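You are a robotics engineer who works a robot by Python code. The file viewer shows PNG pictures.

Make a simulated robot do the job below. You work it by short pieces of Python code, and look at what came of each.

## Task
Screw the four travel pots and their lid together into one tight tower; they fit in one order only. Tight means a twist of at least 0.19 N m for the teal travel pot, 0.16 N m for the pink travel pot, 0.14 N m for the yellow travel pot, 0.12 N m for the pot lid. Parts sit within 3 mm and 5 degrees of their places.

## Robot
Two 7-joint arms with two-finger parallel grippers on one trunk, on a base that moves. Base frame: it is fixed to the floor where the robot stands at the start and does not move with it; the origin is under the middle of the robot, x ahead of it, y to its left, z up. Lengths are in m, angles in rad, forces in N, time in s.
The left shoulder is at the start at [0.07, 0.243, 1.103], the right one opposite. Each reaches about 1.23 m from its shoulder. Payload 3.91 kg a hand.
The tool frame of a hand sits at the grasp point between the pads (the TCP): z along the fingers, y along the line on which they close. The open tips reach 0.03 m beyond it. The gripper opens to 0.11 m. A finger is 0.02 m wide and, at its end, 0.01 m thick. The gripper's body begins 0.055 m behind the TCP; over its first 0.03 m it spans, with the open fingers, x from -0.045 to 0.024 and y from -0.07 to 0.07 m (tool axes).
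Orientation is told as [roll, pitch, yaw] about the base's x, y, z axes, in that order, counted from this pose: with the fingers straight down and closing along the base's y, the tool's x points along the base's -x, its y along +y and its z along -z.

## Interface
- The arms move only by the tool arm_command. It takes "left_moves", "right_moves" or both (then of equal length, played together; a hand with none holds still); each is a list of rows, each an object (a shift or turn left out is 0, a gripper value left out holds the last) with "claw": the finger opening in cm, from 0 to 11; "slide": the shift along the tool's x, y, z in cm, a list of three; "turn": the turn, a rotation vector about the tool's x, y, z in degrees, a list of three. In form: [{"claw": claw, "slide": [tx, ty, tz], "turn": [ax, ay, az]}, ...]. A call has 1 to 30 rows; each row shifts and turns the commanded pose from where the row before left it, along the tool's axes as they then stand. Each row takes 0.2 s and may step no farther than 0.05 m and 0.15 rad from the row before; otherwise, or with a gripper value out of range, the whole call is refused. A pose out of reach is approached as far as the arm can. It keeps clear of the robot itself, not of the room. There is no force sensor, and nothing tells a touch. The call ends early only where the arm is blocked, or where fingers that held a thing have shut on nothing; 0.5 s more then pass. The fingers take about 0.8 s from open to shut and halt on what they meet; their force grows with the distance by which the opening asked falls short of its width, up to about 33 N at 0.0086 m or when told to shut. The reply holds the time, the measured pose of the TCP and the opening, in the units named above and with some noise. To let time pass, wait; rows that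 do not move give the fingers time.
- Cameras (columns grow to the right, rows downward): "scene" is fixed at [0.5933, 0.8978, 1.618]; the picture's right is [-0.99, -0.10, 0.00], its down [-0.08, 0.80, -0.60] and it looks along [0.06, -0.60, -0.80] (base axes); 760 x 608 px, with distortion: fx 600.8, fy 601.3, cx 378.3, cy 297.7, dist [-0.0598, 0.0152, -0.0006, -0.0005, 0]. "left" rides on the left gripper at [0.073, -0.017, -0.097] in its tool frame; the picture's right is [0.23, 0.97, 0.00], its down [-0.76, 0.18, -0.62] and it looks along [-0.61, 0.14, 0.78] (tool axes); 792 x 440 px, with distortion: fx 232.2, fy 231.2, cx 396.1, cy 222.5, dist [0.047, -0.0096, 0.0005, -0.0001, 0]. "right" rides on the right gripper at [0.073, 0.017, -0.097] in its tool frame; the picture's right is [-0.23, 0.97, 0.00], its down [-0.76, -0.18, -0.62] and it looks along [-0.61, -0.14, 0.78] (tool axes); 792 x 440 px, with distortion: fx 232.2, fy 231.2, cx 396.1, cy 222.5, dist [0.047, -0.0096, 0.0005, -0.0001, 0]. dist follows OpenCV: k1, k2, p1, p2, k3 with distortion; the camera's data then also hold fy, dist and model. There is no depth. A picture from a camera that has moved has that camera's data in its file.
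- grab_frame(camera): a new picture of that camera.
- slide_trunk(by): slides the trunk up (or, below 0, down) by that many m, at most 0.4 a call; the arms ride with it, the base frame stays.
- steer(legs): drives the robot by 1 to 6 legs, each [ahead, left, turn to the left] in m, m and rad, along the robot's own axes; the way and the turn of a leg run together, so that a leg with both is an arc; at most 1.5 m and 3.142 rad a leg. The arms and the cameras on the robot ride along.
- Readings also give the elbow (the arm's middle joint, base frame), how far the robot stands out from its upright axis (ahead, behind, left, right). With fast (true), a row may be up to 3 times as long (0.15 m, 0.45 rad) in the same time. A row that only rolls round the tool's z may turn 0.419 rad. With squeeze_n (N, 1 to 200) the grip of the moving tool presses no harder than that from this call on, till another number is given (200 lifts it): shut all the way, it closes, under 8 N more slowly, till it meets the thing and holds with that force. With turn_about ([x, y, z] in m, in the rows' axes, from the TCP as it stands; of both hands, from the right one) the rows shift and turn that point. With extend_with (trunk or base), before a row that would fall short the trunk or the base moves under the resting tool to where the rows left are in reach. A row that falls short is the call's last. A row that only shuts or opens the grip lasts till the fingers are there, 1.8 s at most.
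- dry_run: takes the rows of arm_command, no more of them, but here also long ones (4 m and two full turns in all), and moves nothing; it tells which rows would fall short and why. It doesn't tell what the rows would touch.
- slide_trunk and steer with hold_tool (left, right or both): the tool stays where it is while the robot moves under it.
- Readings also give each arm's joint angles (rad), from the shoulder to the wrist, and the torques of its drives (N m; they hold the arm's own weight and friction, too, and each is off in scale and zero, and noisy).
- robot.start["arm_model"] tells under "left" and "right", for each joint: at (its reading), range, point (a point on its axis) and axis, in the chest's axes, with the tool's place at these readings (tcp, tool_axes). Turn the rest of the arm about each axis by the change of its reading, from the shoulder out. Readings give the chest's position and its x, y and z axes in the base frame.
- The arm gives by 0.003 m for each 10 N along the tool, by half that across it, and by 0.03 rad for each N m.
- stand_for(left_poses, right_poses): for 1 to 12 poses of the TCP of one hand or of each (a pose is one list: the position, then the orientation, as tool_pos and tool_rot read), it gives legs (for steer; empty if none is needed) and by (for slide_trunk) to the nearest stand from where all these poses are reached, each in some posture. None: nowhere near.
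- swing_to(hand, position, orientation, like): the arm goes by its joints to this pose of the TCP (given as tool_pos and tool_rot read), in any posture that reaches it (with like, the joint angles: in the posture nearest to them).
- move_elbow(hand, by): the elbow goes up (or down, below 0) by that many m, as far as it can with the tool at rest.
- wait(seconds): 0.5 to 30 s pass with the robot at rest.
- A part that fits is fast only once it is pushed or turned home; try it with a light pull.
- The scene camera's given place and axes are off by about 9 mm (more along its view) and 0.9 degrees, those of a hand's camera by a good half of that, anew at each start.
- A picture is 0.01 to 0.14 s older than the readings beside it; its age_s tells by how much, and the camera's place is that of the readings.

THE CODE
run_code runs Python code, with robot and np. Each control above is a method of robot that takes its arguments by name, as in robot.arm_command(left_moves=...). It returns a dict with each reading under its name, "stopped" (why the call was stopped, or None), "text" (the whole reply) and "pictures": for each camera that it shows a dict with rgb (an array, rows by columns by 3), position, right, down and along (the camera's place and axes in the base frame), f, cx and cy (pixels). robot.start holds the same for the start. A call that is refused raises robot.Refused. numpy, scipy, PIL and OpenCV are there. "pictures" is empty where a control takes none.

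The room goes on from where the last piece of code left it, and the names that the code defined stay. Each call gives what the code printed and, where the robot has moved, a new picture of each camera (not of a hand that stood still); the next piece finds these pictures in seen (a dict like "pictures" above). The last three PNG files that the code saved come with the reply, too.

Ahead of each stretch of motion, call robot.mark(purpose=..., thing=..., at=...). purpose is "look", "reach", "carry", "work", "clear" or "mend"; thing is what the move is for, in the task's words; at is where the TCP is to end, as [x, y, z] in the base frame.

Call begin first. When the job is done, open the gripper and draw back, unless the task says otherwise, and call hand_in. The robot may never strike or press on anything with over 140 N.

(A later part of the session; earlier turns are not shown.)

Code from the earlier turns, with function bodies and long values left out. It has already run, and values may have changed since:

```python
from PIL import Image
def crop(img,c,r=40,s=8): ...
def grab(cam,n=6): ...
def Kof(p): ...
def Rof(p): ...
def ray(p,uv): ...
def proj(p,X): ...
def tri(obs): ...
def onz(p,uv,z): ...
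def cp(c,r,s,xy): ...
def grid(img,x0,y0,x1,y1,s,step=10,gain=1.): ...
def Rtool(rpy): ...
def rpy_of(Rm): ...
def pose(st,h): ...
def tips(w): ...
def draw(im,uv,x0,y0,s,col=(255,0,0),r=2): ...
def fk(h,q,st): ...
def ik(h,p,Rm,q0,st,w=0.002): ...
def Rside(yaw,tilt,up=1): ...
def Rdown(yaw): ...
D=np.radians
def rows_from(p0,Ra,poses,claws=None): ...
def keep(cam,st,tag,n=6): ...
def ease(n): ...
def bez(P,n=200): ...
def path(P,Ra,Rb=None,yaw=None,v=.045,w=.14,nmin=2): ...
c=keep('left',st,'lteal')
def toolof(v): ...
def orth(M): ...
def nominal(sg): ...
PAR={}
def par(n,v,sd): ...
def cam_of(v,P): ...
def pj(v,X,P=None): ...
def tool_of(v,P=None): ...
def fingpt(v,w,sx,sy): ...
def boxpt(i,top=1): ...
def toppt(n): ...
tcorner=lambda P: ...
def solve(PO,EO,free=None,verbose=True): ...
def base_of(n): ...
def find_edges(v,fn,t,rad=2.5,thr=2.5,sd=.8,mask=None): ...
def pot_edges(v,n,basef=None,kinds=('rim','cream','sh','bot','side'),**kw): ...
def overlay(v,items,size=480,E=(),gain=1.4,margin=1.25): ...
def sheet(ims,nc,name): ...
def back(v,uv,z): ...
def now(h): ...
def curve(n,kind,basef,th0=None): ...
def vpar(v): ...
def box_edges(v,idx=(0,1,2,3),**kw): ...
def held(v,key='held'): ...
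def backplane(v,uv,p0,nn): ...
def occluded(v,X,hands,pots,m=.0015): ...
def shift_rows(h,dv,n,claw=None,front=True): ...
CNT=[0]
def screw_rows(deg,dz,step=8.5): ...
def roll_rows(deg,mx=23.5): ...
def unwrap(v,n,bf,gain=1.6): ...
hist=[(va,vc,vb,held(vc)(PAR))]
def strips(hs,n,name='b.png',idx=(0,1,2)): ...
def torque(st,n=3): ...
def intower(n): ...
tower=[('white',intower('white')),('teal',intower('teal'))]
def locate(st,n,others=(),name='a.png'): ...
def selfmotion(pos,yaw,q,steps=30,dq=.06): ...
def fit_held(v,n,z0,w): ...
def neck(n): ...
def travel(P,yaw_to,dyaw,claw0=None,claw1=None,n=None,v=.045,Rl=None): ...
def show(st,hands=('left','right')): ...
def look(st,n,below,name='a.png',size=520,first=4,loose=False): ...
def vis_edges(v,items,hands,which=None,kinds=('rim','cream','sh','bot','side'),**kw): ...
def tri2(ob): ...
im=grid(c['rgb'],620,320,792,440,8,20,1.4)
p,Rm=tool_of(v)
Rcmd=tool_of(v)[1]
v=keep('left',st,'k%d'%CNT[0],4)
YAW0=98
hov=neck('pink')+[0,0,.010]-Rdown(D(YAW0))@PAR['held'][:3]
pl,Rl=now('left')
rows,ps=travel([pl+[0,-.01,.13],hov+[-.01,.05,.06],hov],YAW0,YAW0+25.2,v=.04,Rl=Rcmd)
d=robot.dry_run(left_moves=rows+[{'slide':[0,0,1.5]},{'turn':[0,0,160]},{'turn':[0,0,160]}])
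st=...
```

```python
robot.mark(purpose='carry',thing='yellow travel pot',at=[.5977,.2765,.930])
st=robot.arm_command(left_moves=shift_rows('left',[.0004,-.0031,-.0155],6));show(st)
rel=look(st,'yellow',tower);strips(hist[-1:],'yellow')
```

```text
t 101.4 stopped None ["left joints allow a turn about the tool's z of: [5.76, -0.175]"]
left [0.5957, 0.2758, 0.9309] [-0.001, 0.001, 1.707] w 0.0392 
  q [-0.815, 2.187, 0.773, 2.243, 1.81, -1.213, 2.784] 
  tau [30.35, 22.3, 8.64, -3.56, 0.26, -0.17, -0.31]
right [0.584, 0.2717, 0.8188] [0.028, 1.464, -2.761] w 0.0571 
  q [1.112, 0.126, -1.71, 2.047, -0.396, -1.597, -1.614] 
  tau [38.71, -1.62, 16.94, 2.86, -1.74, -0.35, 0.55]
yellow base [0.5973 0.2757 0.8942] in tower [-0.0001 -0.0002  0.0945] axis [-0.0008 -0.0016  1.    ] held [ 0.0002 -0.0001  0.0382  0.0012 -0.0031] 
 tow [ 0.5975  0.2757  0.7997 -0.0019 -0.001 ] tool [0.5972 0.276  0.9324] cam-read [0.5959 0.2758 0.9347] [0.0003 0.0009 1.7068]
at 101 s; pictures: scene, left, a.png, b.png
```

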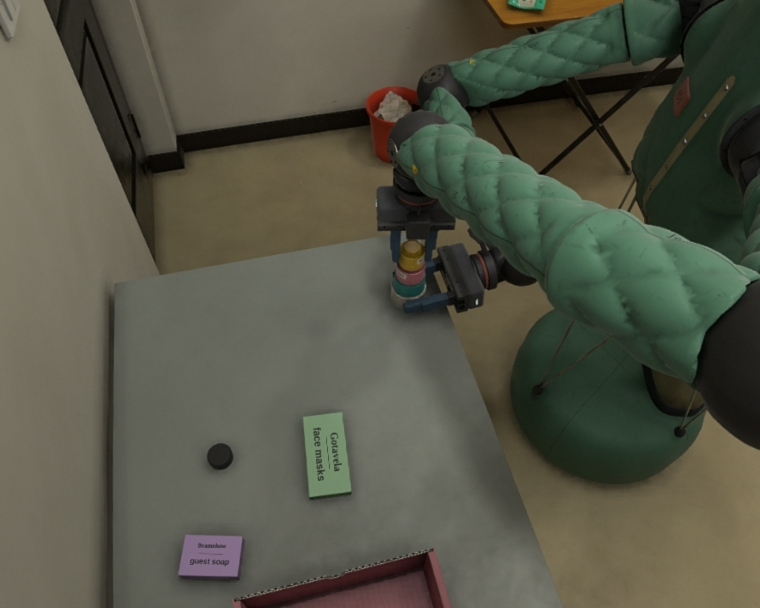

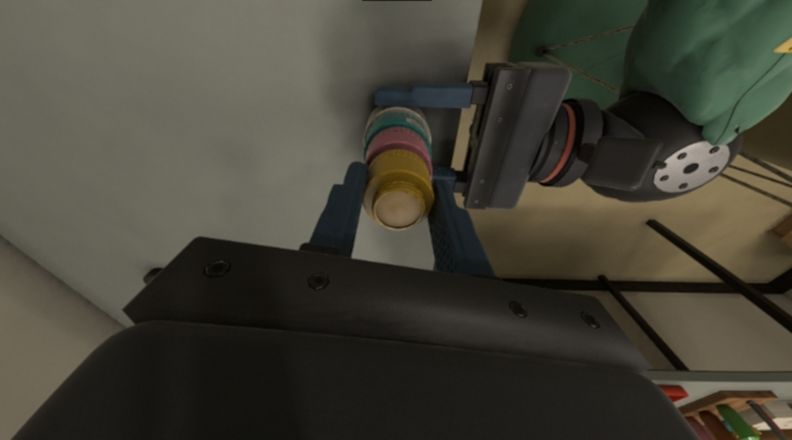

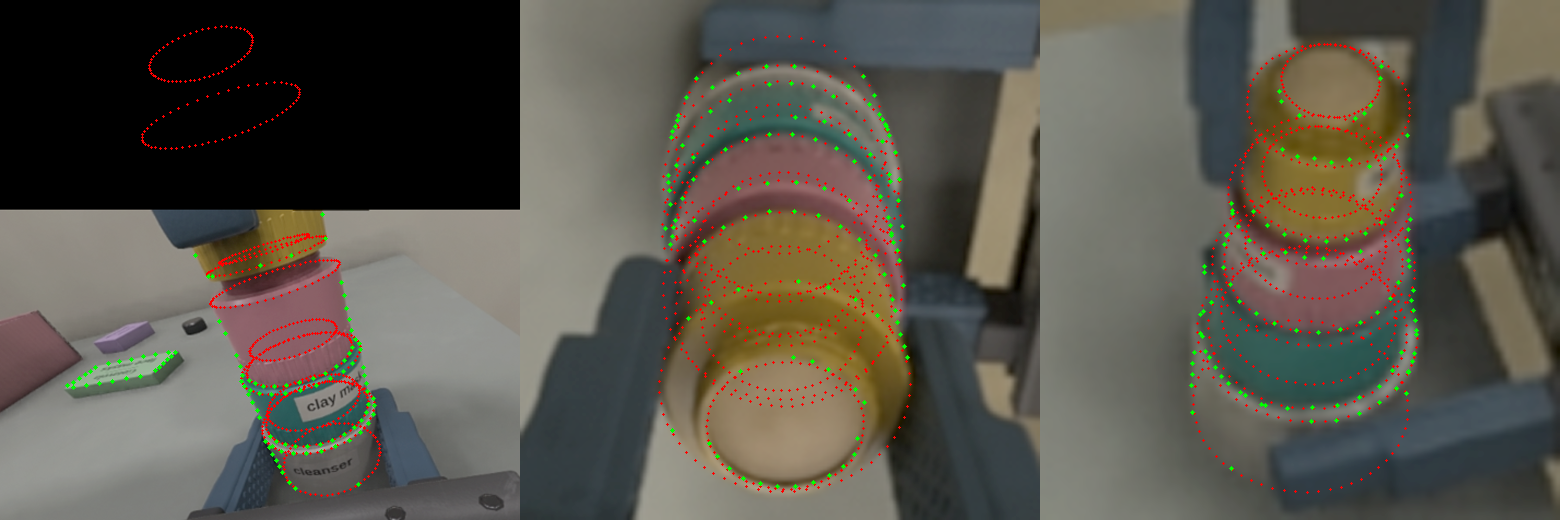

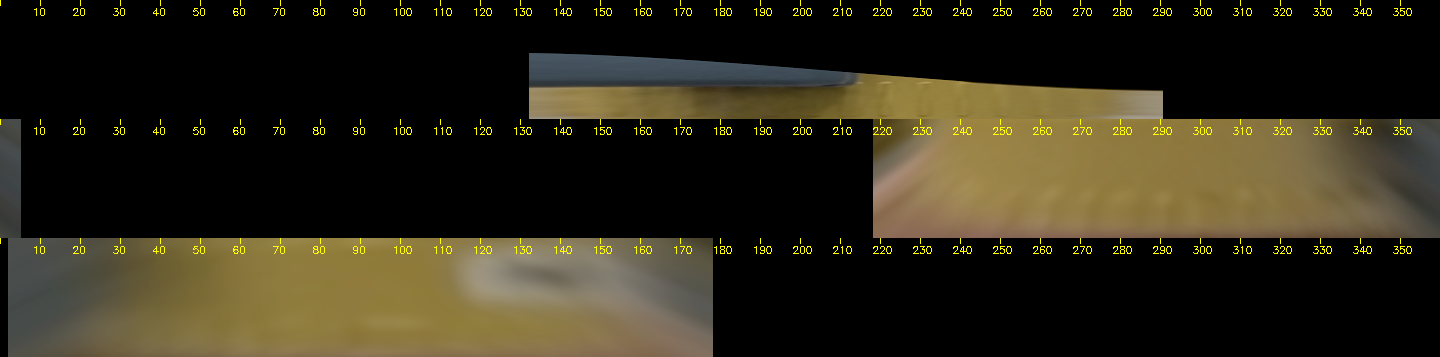

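```python
robot.mark(purpose='work',thing='yellow travel pot',at=[.5975,.276,.929])
st=robot.arm_command(left_moves=screw_rows(255,.0016));show(st)
rel=look(st,'yellow',tower);strips(hist[-1:],'yellow')
def gapview(hs,n,name='c.png'):
    ims=[]
    for h in hs:
        im=grid(h[0]['rgb'],280,0,420,80,6,10,1.3)
        for m,bf,k in[(n,(lambda h:lambda P:h[3])(h),'bot'),('pink',intower('pink'),'sh')]:
            draw(im,pj(h[0],curve(m,k,bf)(PAR,np.linspace(0,2*np.pi,50))),280,0,6,(255,0,0),1)
        ims.append(im)
    sheet(ims,2,name)
gapview(hist[-2:],'yellow')
```

```text
t 108.0 stopped None ["left joints allow a turn about the tool's z of: [1.222, -4.887]"]
left [0.5967, 0.2765, 0.9299] [0.004, 0.005, -2.736] w 0.0392 
  q [-0.838, 2.173, 0.798, 2.246, 1.791, -1.223, -1.651] 
  tau [31.37, 22.18, 9.51, -2.16, 0.42, -0.35, -0.4]
right [0.5843, 0.2715, 0.8188] [0.038, 1.467, -2.754] w 0.0571 
  q [1.112, 0.124, -1.71, 2.047, -0.398, -1.599, -1.614] 
  tau [39.6, -2.27, 16.13, 4.69, -1.55, -0.26, 0.45]
yellow base [0.5981 0.2754 0.8922] in tower [ 0.0002 -0.0001  0.0926] axis [-0.0073  0.0033  1.    ] held [ 0.0006 -0.0002  0.0372 -0.0018 -0.0035] 
 tow [ 0.5978  0.2752  0.7996 -0.0034  0.0021] tool [0.5974 0.2752 0.9294] cam-read [0.5973 0.2745 0.9308] [ 0.0061  0.0037 -2.7371]
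at 108 s; pictures: scene, left, a.png, b.png, c.png
```

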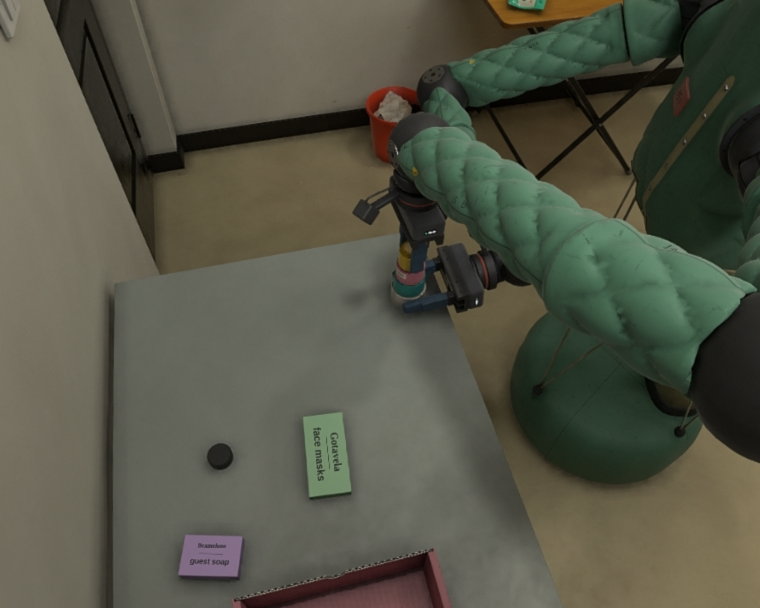

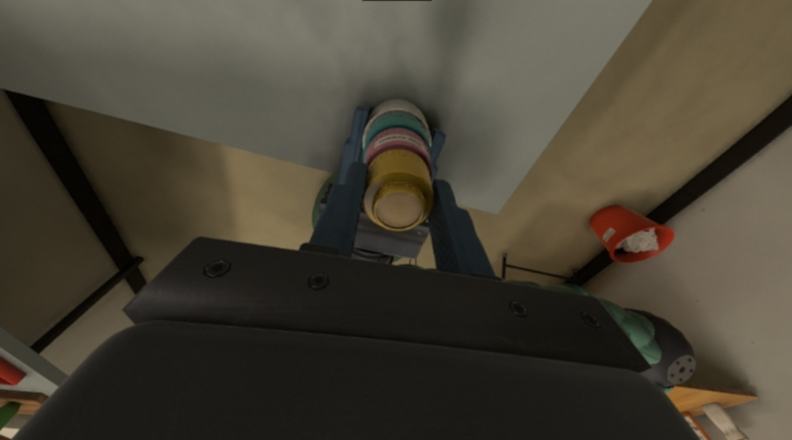

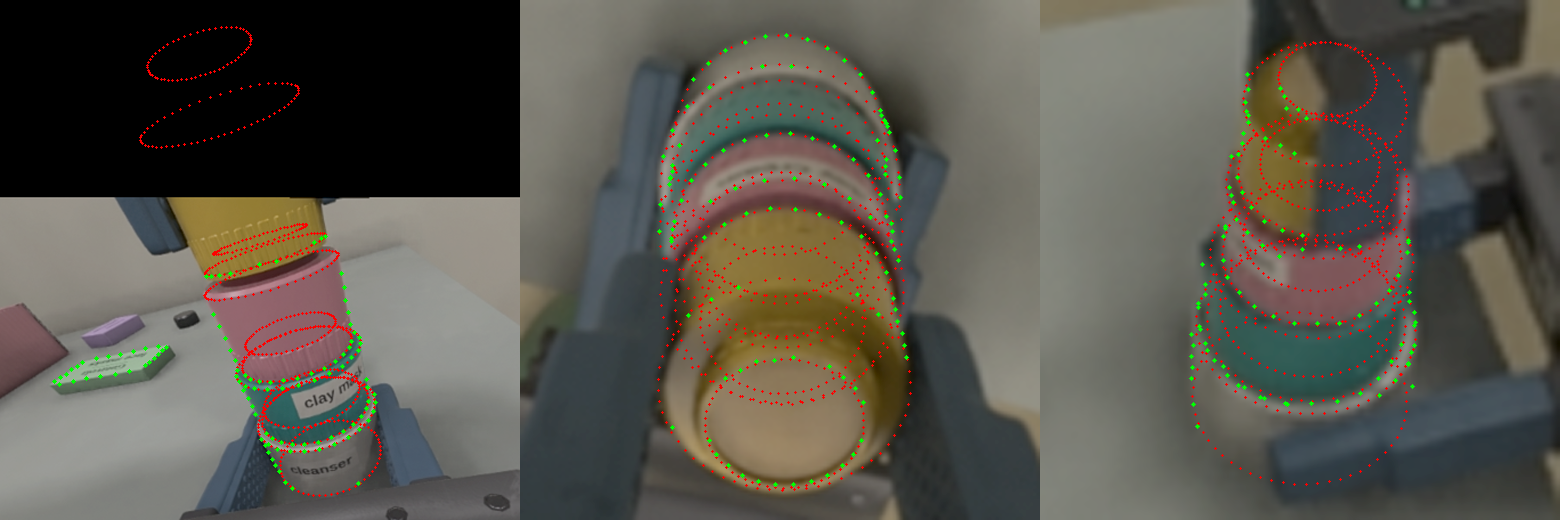

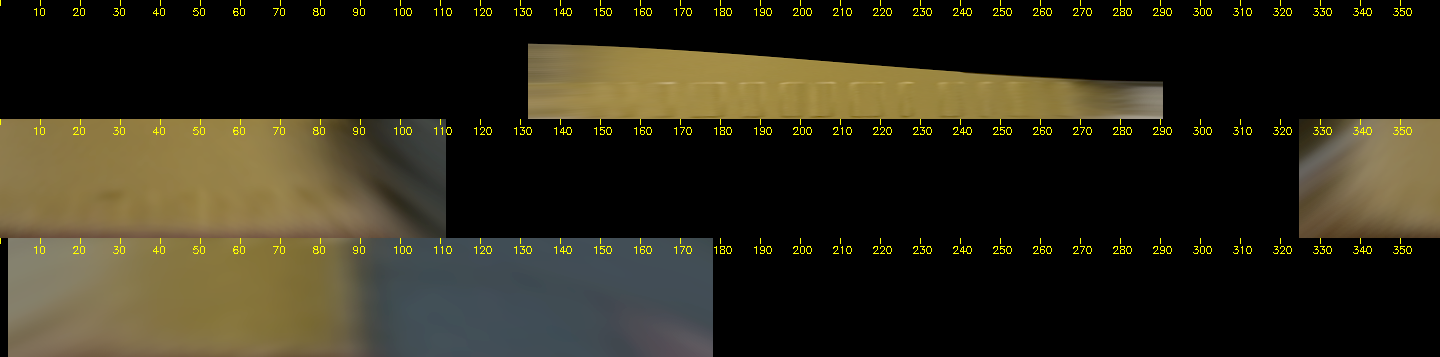

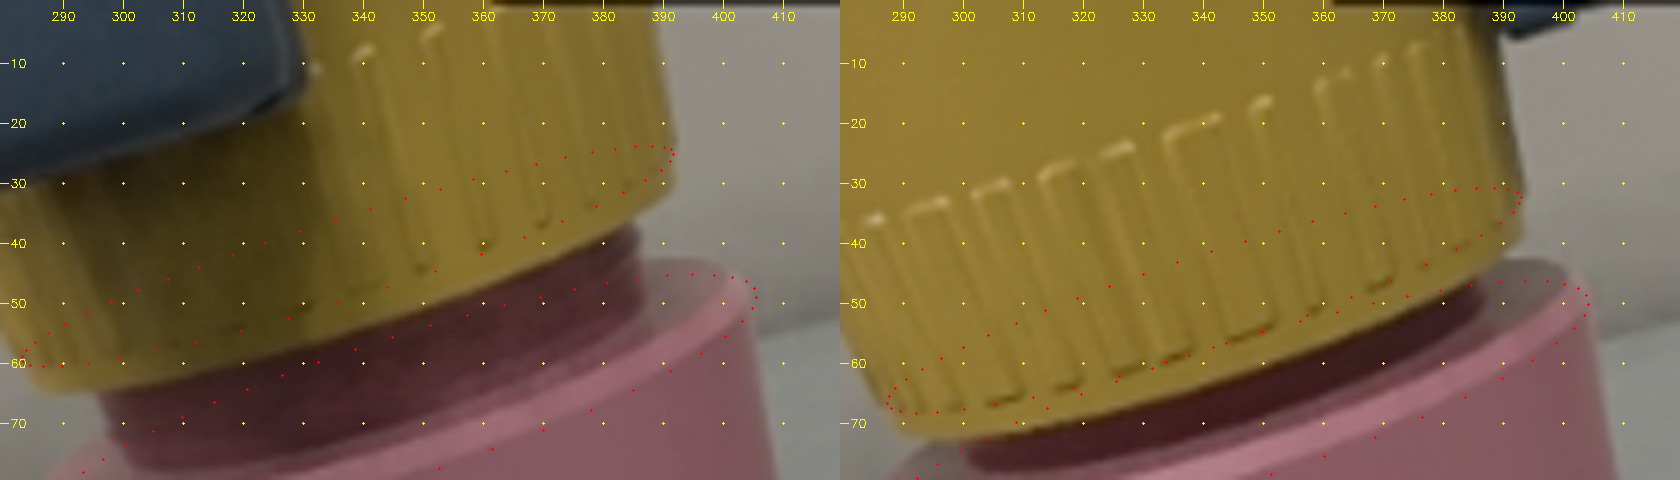

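```python
rows=screw_rows(64,.0002)+[{'claw':5.3,'slide':[0,0,-.15]},{'claw':5.3}]+roll_rows(-263)+[{'claw':0}]
d=robot.dry_run(left_moves=rows);print(len(rows),d['text'])
if 'every row' in d['text']:
    robot.mark(purpose='work',thing='yellow travel pot',at=[.5975,.276,.929])
    st=robot.arm_command(left_moves=rows);show(st)
    rel=look(st,'yellow',tower,loose=True);strips(hist[-1:],'yellow')
```

```text
25 every row is in reach
t 114.3 stopped None ["left joints allow a turn about the tool's z of: [4.712, -1.396]"]
left [0.5974, 0.2756, 0.926] [-0.003, 0.002, 0.739] w 0.0391 
  q [-0.654, 2.323, 0.543, 2.243, 1.901, -1.03, 1.758] 
  tau [35.79, 23.65, 9.89, -4.78, 0.22, 0.02, -0.33]
right [0.5843, 0.2714, 0.8189] [0.034, 1.465, -2.756] w 0.0571 
  q [1.112, 0.126, -1.709, 2.049, -0.396, -1.599, -1.616] 
  tau [38.57, -1.5, 17.14, 3.31, -1.66, -0.04, 0.57]
yellow base [0.5979 0.2752 0.8905] in tower [-0.0002  0.      0.0909] axis [-0.0047 -0.0026  1.    ] held [ 0.001   0.0001  0.0373  0.0013 -0.005 ] 
 tow [ 0.598   0.275   0.7996 -0.0021  0.0015] tool [0.5988 0.2759 0.9278] cam-read [0.5987 0.2751 0.9281] [-0.0016  0.0013  0.7362]
at 114 s; pictures: scene, left, a.png, b.png
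```

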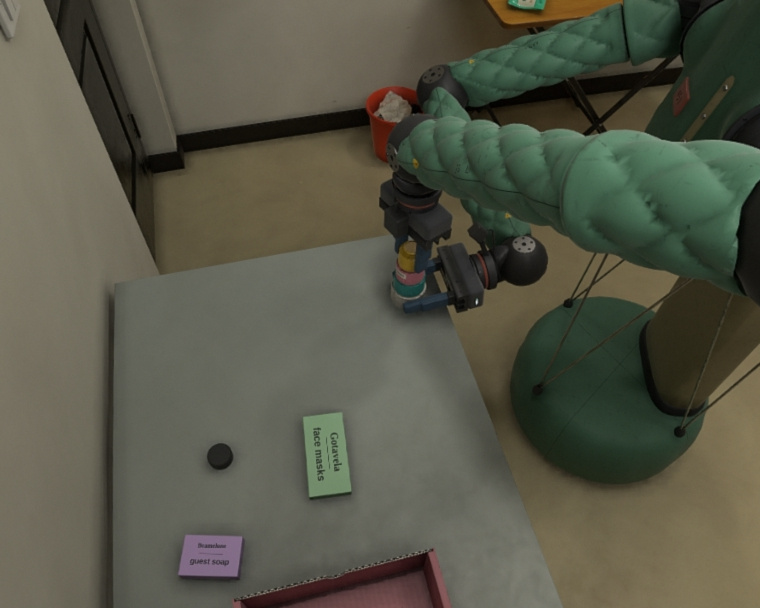

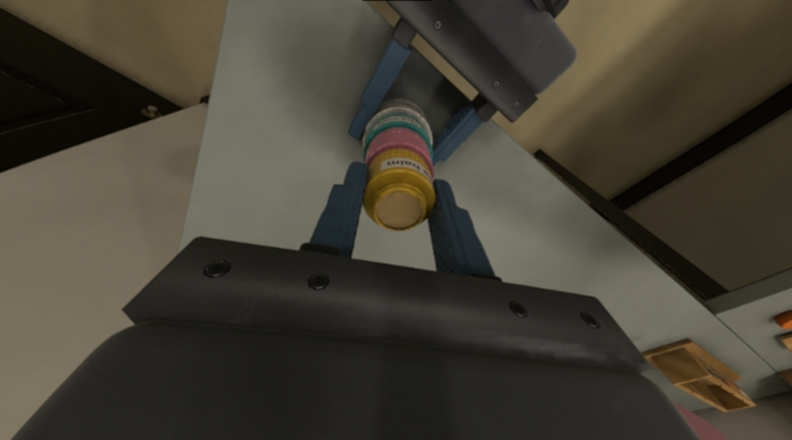

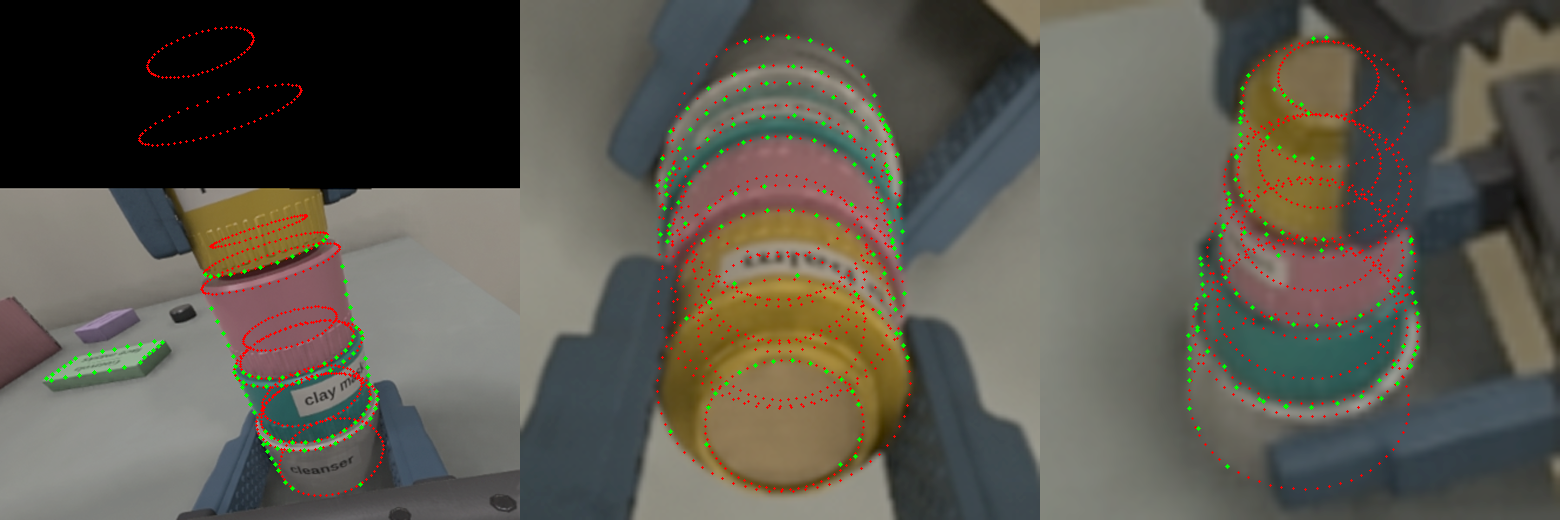

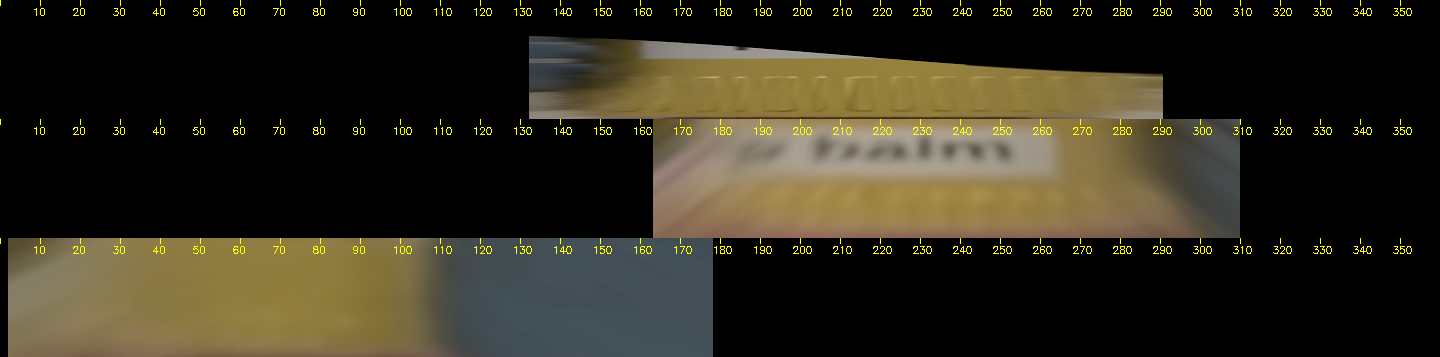

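```python
robot.mark(purpose='work',thing='yellow travel pot',at=[.598,.275,.926])
ta=[.0007,0,0]
st=robot.arm_command(left_moves=screw_rows(204,.0014),turn_about=ta);show(st,['left'])
if st['left_joint torques'][6]>-.5:
    st=robot.arm_command(left_moves=screw_rows(22,.0001,5.5),turn_about=ta);show(st,['left'])
torque(st)
rel=look(st,'yellow',tower,loose=True);strips(hist[-2:],'yellow');gapview(hist[-2:],'yellow')
```

```text
t 119.5 stopped None ["left joints allow a turn about the tool's z of: [1.222, -4.887]"]
left [0.5951, 0.2745, 0.9252] [0.003, 0.0, -2.825] w 0.0387 
  q [-0.873, 2.161, 0.833, 2.244, 1.782, -1.246, -1.735] 
  tau [33.74, 21.9, 11.54, -2.92, 0.27, -0.05, -0.23]
t 120.6 stopped None ["left joints allow a turn about the tool's z of: [0.873, -5.236]"]
left [0.5947, 0.2749, 0.9251] [0.004, -0.001, 3.082] w 0.0395 
  q [-0.843, 2.175, 0.796, 2.246, 1.792, -1.223, -2.117] 
  tau [34.72, 22.27, 11.87, -2.9, 0.31, -0.18, -0.66]
tau7 [-0.66, -0.59, -0.63, -0.62] mean -0.625
yellow base [0.5978 0.2752 0.8881] in tower [-0.0002 -0.0003  0.0884] axis [ 0.0033 -0.0092  1.    ] held [ 0.0012  0.0001  0.038   0.009  -0.0056] 
 tow [ 0.5978  0.2752  0.7997 -0.0032  0.0027] tool [0.5966 0.2755 0.9261] cam-read [0.597  0.2752 0.9271] [ 0.0026 -0.0022  3.0823]
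at 122 s; pictures: scene, left, a.png, b.png, c.png
```

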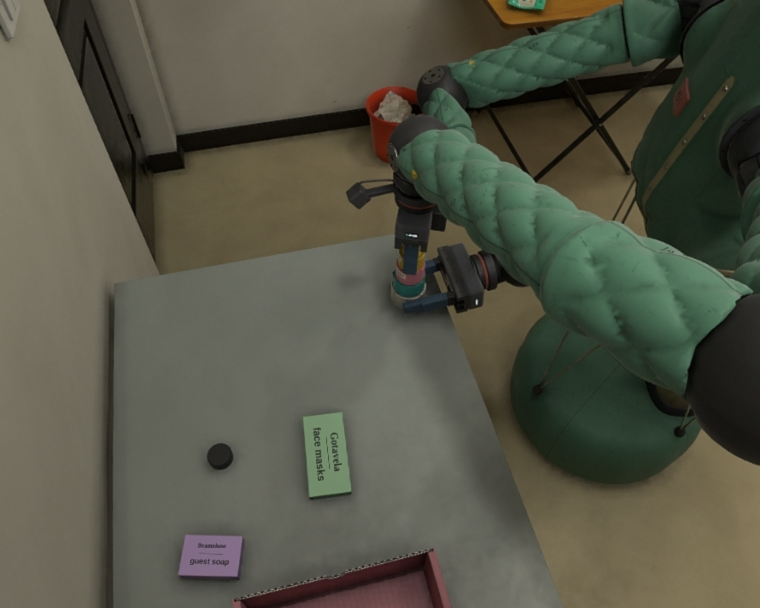

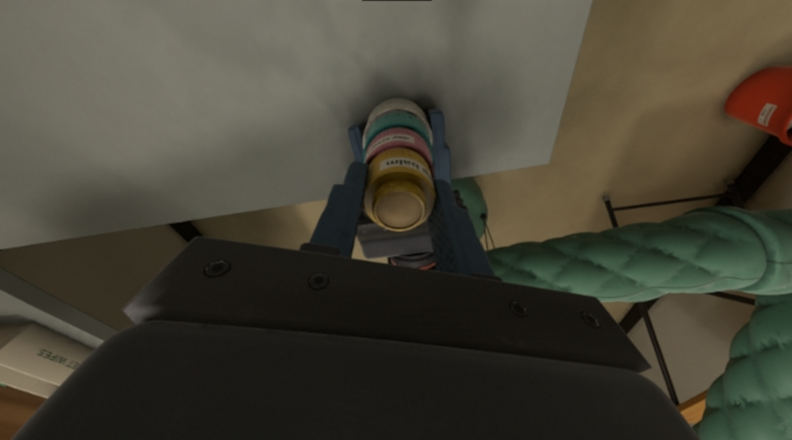

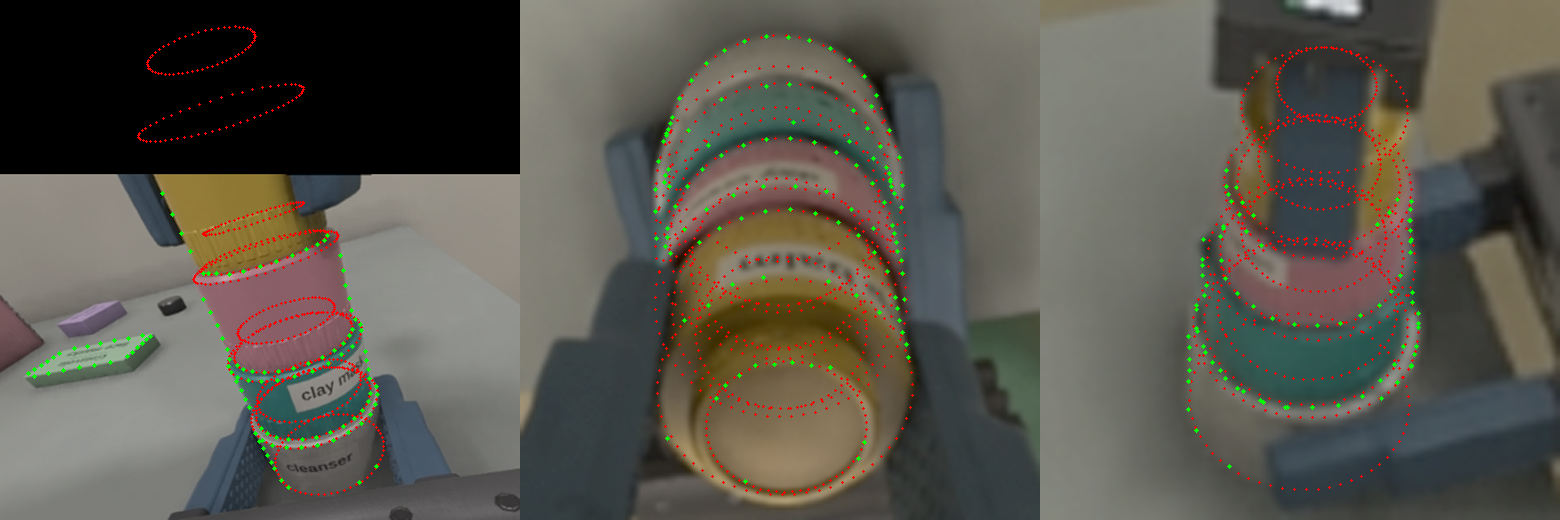

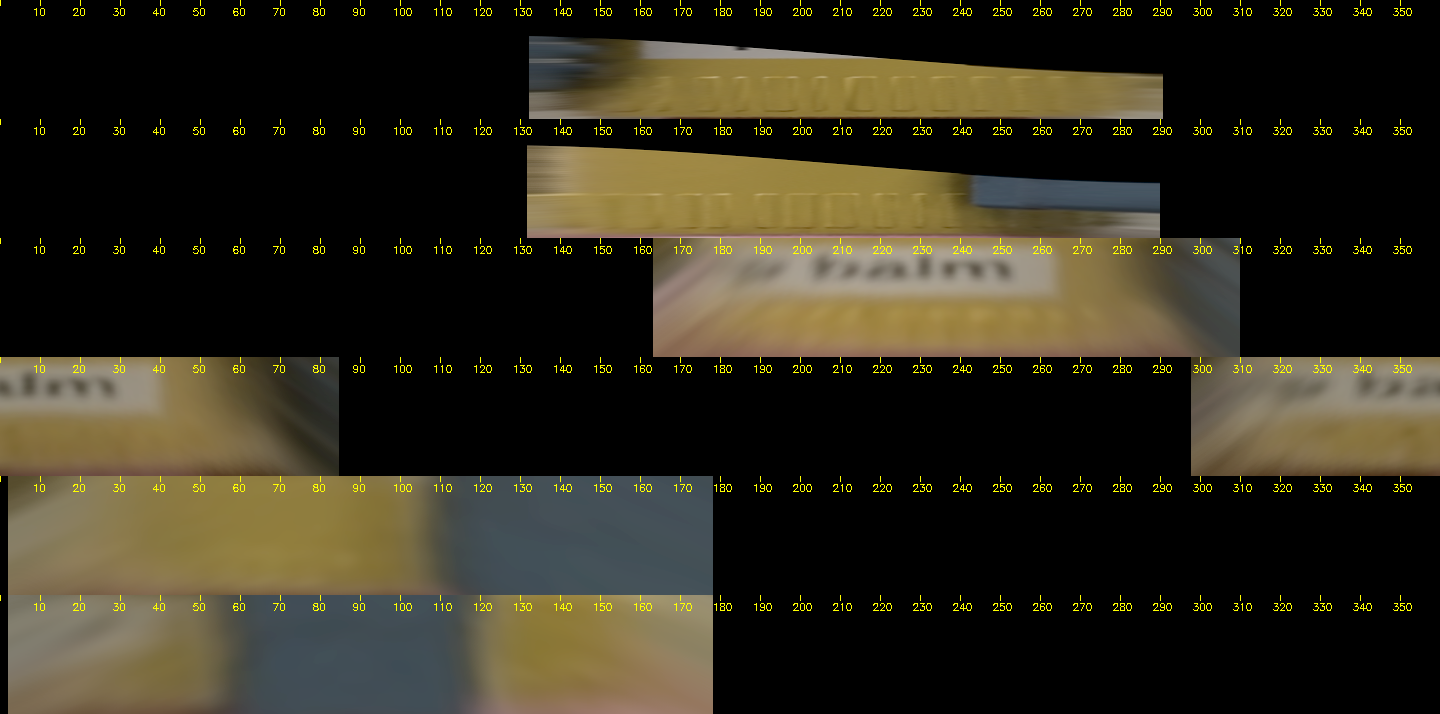

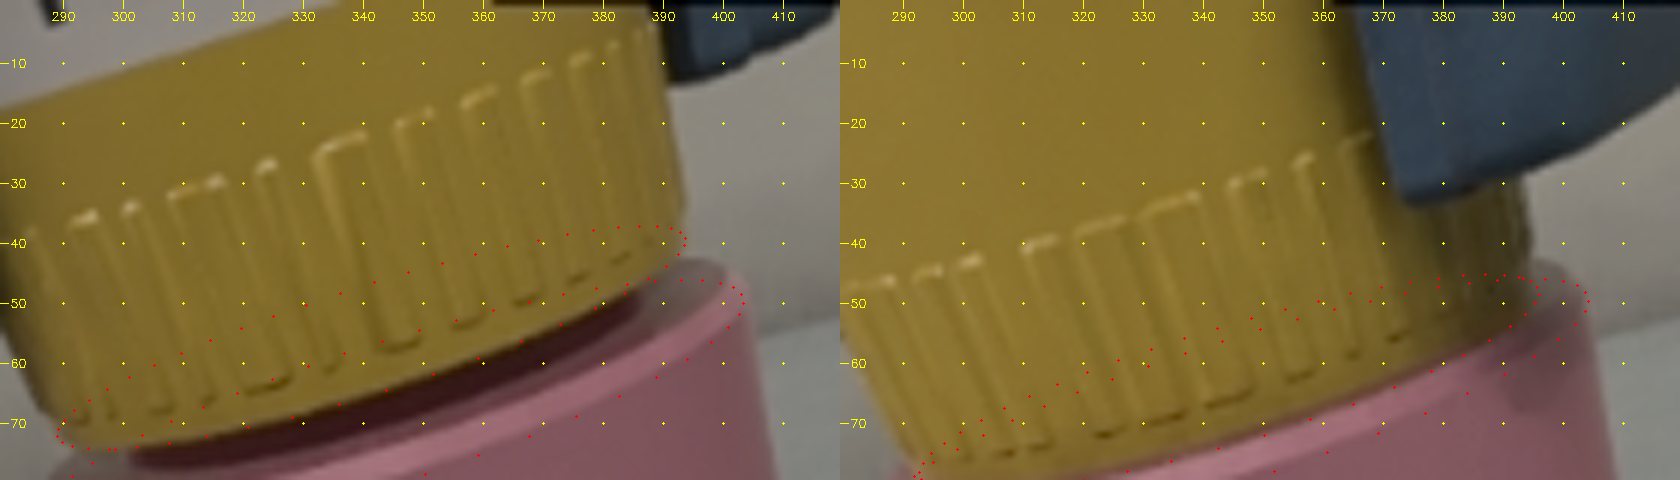

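```python
par('z_yellow',.0885,.0005);tower.append(('yellow',intower('yellow')))
pl,Rl=now('left');y0=np.degrees(rpy_of(Rl)[2])-360-.5;Rl=Rtool([.002,0,D(y0)])
goal=np.r_[PAR['xy_lid'],.862]
rows,ps=travel([pl+[0,0,.09],pl+[0,0,.10],goal+[-.01,-.015,.09],goal],-30,-30-y0,5.7,5.2,Rl=Rl)
print(len(rows),np.array([p for p,_ in ps])[:7]);d=robot.dry_run(left_moves=rows+[{'slide':[0,0,1]}]*3);print(d['text'])
if 'every row' in d['text']:
    robot.mark(purpose='clear',thing='yellow travel pot',at=pl.tolist())
    st=robot.arm_command(left_moves=[{'claw':5.7}])
    robot.mark(purpose='reach',thing='pot lid',at=goal.tolist())
    st=robot.arm_command(left_moves=rows);show(st);print(st['left_elbow'])
    Lp,v=locate(st,'lid')
```

```text
23 [[0.597  0.2753 0.939 ]
 [0.5975 0.2758 0.9533]
 [0.5996 0.2786 0.9695]
 [0.6063 0.2873 0.9843]
 [0.6177 0.302  0.9924]
 [0.631  0.3193 0.995 ]
 [0.6452 0.3377 0.9944]]
every row is in reach
t 127.8 stopped None ["left joints allow a turn about the tool's z of: [2.618, -3.491]"]
left [0.838, 0.5939, 0.8604] [0.0, -0.007, -0.525] w 0.054 
  q [-0.96, 2.227, 0.539, 1.438, 2.032, -1.124, -0.293] 
  tau [45.86, 26.57, 12.86, -8.44, 0.23, -0.28, -0.34]
right [0.584, 0.2716, 0.819] [0.043, 1.467, -2.746] w 0.0571 
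  q [1.114, 0.126, -1.709, 2.053, -0.398, -1.6, -1.616] 
  tau [39.36, -1.56, 16.7, 3.18, -1.4, -0.27, 0.54]
[0.3719, 0.6603, 1.2539]
tool [0.8382 0.5912 0.8611] [ 0.0006 -0.0058 -0.5241] lid in tool [-0.0008  0.001   0.0613]
at 128 s; pictures: scene, left, a.png
```

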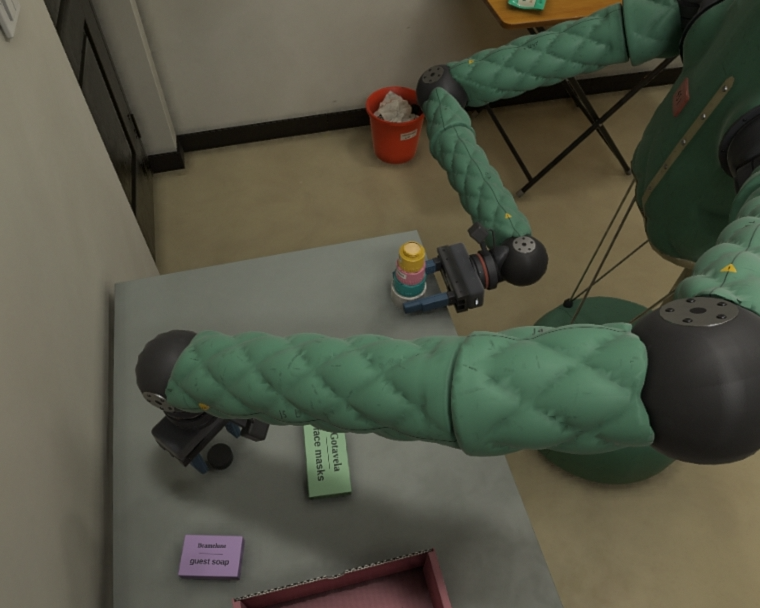

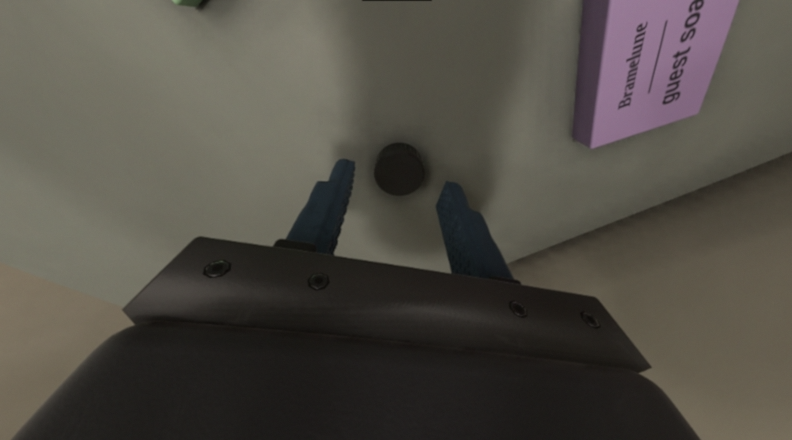

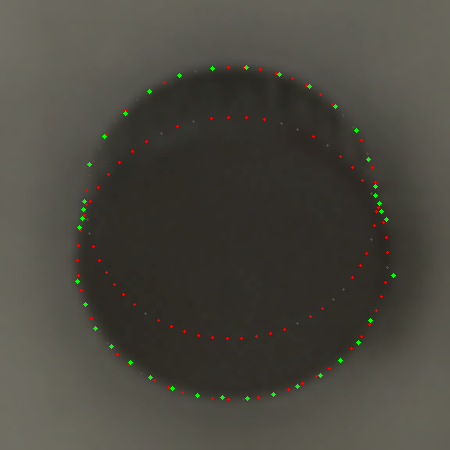

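```python
a9=keep('right',st,'llid');b9=keep('scene',st,'llid')
p,Rm=tool_of(v)
robot.mark(purpose='reach',thing='pot lid',at=[.8397,.5916,.8347])
rows=shift_rows('left',np.r_[PAR['xy_lid'],PAR['zt'][0]+.0349]-p,4,4.8)
st=robot.arm_command(left_moves=rows);show(st,['left'])
Lp,v=locate(st,'lid')
ks=[vpar(a9)];par('tow',np.r_[PAR['tow'][:2],PAR['zt'],0,0],[.002,.002,.0003,.006,.006])
for it,rad in enumerate([3,2,1.5]):
    E=[e for w in(a9,b9) for e in vis_edges(w,tower,[(a9,.0571)],rad=rad if w is a9 else 1.5)]+box_edges(a9,rad=1.5)
    solve([],E,ks+['tow','z_teal','z_pink','z_yellow'],verbose=it==2)
sheet([overlay(w,tower,500,E,margin=1.1) for w in(a9,b9)]+[overlay(v,[('lid',None)],500)],3,'a.png')
```

```text
t 129.1 stopped None ["left joints allow a turn about the tool's z of: [2.618, -3.491]"]
left [0.8382, 0.5908, 0.833] [0.0, -0.006, -0.523] w 0.0491 
  q [-1.002, 2.232, 0.541, 1.429, 2.028, -1.089, -0.293] 
  tau [47.53, 25.13, 12.52, -7.75, 0.21, -0.15, -0.23]
tool [0.8403 0.5899 0.8332] [ 0.0006 -0.0059 -0.5252] lid in tool [0.0015 0.0011 0.0334]
cost 26.55681570382391 256
d_right_llid [ 0.0003 -0.0003 -0.0003 -0.001  -0.0005 -0.0013] +- [0.3 0.4 0.4 1.2 2.  1.8]
tow [ 0.5978  0.2754  0.7998 -0.003  -0.0001] +- [0.3 0.4 0.3 2.8 2.9]
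z_teal [0.0329] +- [0.2]
z_pink [0.0607] +- [0.2]
z_yellow [0.0884] +- [0.2]
at 129 s; pictures: scene, left, a.png
```

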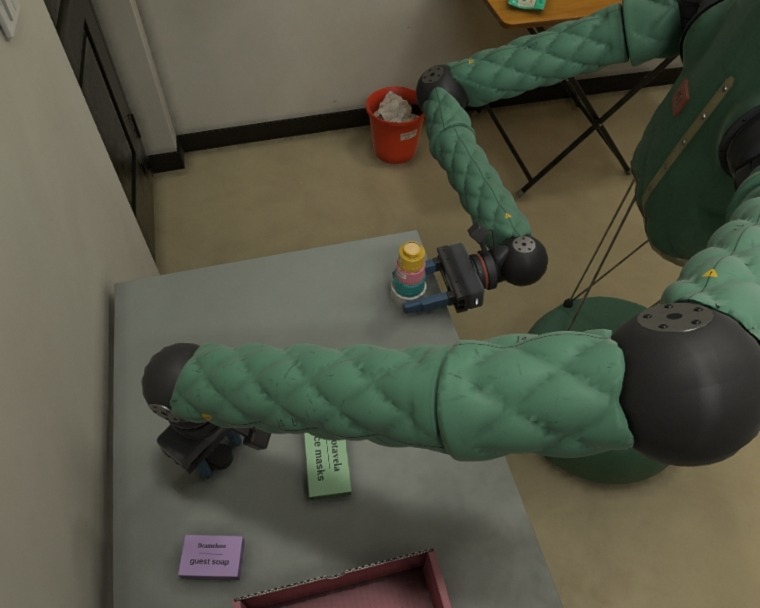

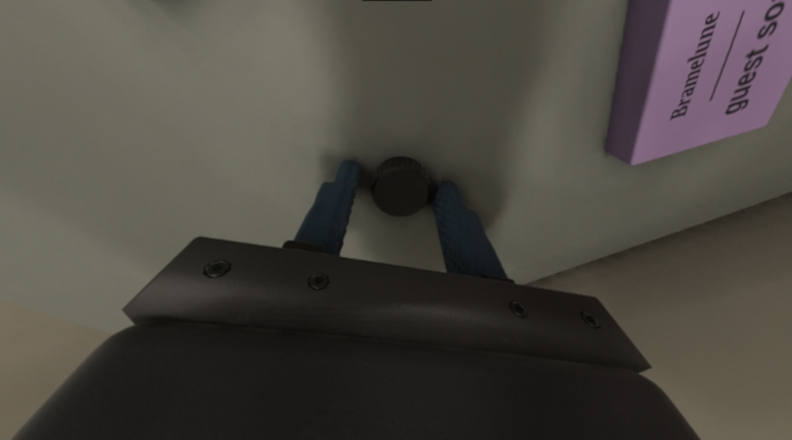

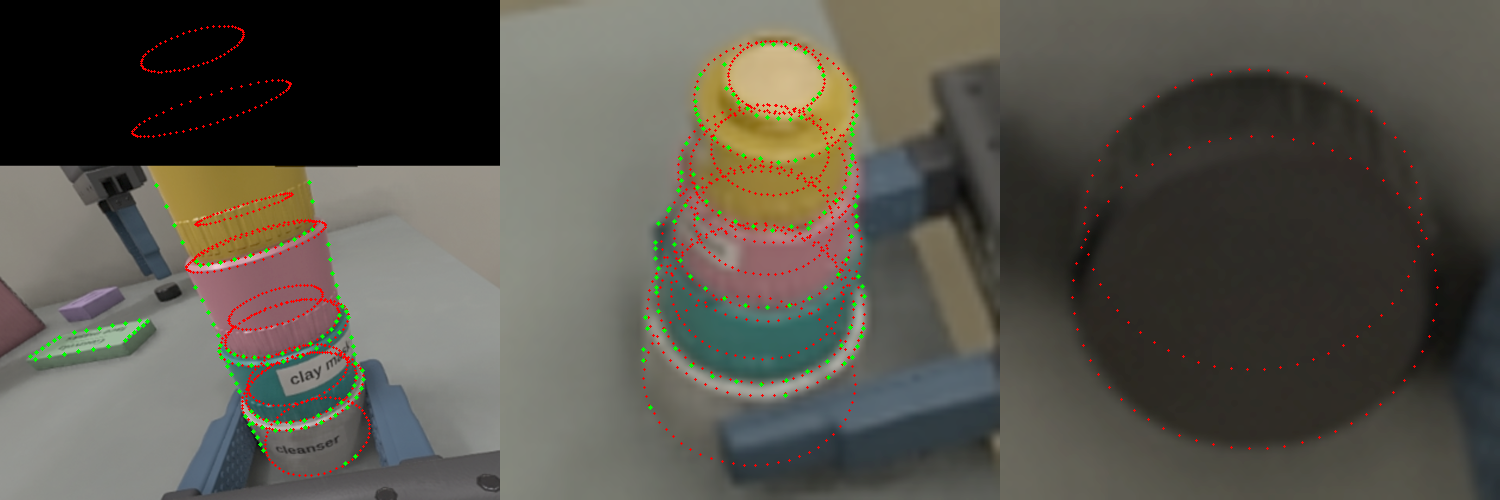

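```python
Rcmd=Rtool([.0005,-.004,-.524])
st=robot.arm_command(left_moves=[{'slide':[.12,.10,-.1],'claw':4.2},{'claw':0}],squeeze_n=18);show(st,['left'])
CNT[0]+=1;v=keep('left',st,'k%d'%CNT[0],4)
Eh=fit_held(v,'lid',.0342,st['left_grip_width'])
YAW0=102
hov=neck('yellow')+[0,0,.010]-Rdown(D(YAW0))@PAR['held'][:3]
pl,Rl=now('left');print(pl)
rows,ps=travel([pl+[-.005,-.005,.14],hov+[.03,.04,.06],hov],YAW0,YAW0+30,v=.04,Rl=Rcmd)
print(hov,len(rows),np.array([p for p,_ in ps])[[0,1,2,-4,-3,-2,-1]])
d=robot.dry_run(left_moves=rows+[{'slide':[0,0,1.5]},{'turn':[0,0,160]},{'turn':[0,0,160]}]);print(d['text'])
if 'every row' in d['text'] and .031<st['left_grip_width']<.035:
    robot.mark(purpose='carry',thing='pot lid',at=hov.tolist())
    st=robot.arm_command(left_moves=rows);show(st);print(st['left_elbow'])
    rel=look(st,'lid',tower)
```

```text
t 130.3 stopped None ["left joints allow a turn about the tool's z of: [2.618, -3.491]"]
left [0.8401, 0.5928, 0.834] [-0.001, -0.002, -0.525] w 0.033 
  q [-1.004, 2.234, 0.543, 1.422, 2.032, -1.096, -0.297] 
  tau [46.39, 25.29, 11.44, -8.28, 0.25, -0.16, -0.17]
held lid [0.0005 0.0002 0.035  0.0001 0.0001]
[0.841  0.5927 0.834 ]
[0.5979 0.2764 0.9689] 20 [[0.8399 0.5913 0.8473]
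 [0.8369 0.5875 0.8632]
 [0.8313 0.5804 0.8803]
 [0.6246 0.3115 0.989 ]
 [0.6132 0.2966 0.9842]
 [0.604  0.2846 0.9774]
 [0.5979 0.2764 0.9689]]
every row is in reach
t 134.8 stopped None ["left joints allow a turn about the tool's z of: [5.76, -0.349]"]
left [0.5952, 0.2774, 0.9695] [0.006, 0.001, 1.781] w 0.033 
  q [-0.532, 2.382, 0.475, 2.234, 2.032, -1.016, 2.719] 
  tau [35.4, 24.15, 10.0, -7.98, 0.32, -0.26, -0.29]
right [0.5843, 0.2714, 0.8189] [0.039, 1.465, -2.751] w 0.0571 
  q [1.114, 0.124, -1.709, 2.049, -0.396, -1.599, -1.616] 
  tau [38.55, -2.83, 15.85, 3.43, -1.54, -0.23, 0.43]
[0.3063, 0.6009, 1.4141]
lid base [0.5971 0.2759 0.9354] in tower [-0.0009  0.0005  0.1357] axis [ 0.0056 -0.0024  1.    ] held [ 0.0004  0.      0.0346 -0.0009  0.    ] 
 tow [ 0.598   0.2752  0.7997 -0.0017 -0.0002] tool [0.5972 0.2762 0.9701] cam-read [0.5967 0.2748 0.9711] [ 0.0039 -0.0019  1.7804]
at 135 s; pictures: scene, left, a.png
```

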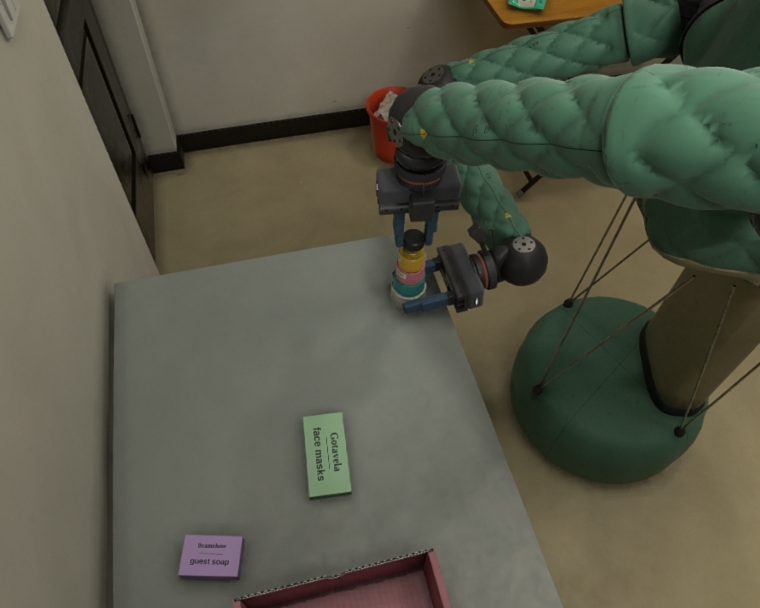

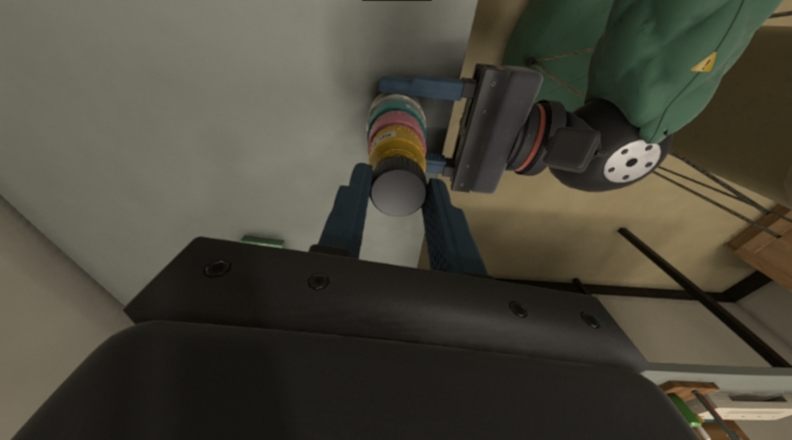

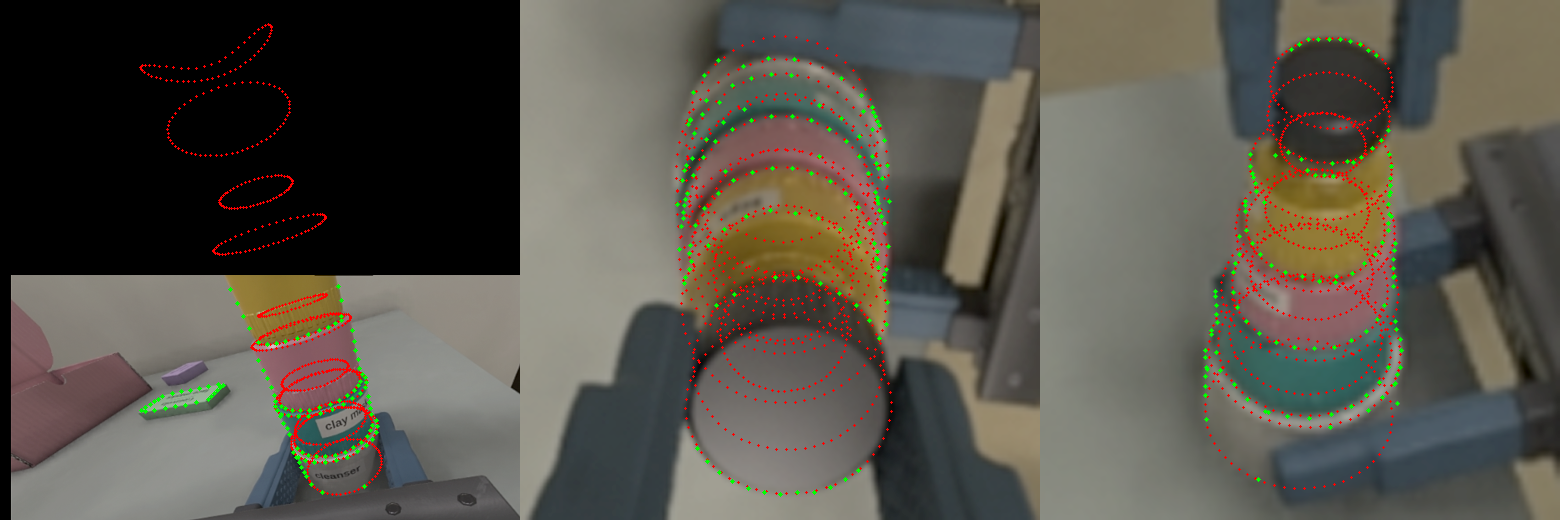

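```python
robot.mark(purpose='carry',thing='pot lid',at=[.598,.2758,.9545])
st=robot.arm_command(left_moves=shift_rows('left',[.0011,-.0003,-.0160],6));show(st)
rel=look(st,'lid',tower)
```

```text
t 136.2 stopped None ["left joints allow a turn about the tool's z of: [5.76, -0.349]"]
left [0.5974, 0.2772, 0.9542] [0.006, 0.002, 1.779] w 0.033 
  q [-0.555, 2.389, 0.466, 2.234, 2.012, -0.99, 2.726] 
  tau [33.51, 23.57, 9.06, -6.77, 0.04, -0.2, -0.21]
right [0.5844, 0.2716, 0.819] [0.051, 1.465, -2.74] w 0.0571 
  q [1.114, 0.124, -1.709, 2.049, -0.394, -1.599, -1.618] 
  tau [38.81, -3.07, 15.55, 3.68, -1.49, -0.43, 0.45]
lid base [0.5984 0.2758 0.9213] in tower [0.0001 0.     0.1216] axis [ 0.0051 -0.0008  1.    ] held [ 0.0006 -0.      0.0343 -0.0015 -0.0002] 
 tow [ 0.598   0.2753  0.7998 -0.0038  0.0027] tool [0.5985 0.2764 0.9556] cam-read [0.5986 0.2755 0.9564] [0.0066 0.0019 1.7789]
at 136 s; pictures: scene, left, a.png
```

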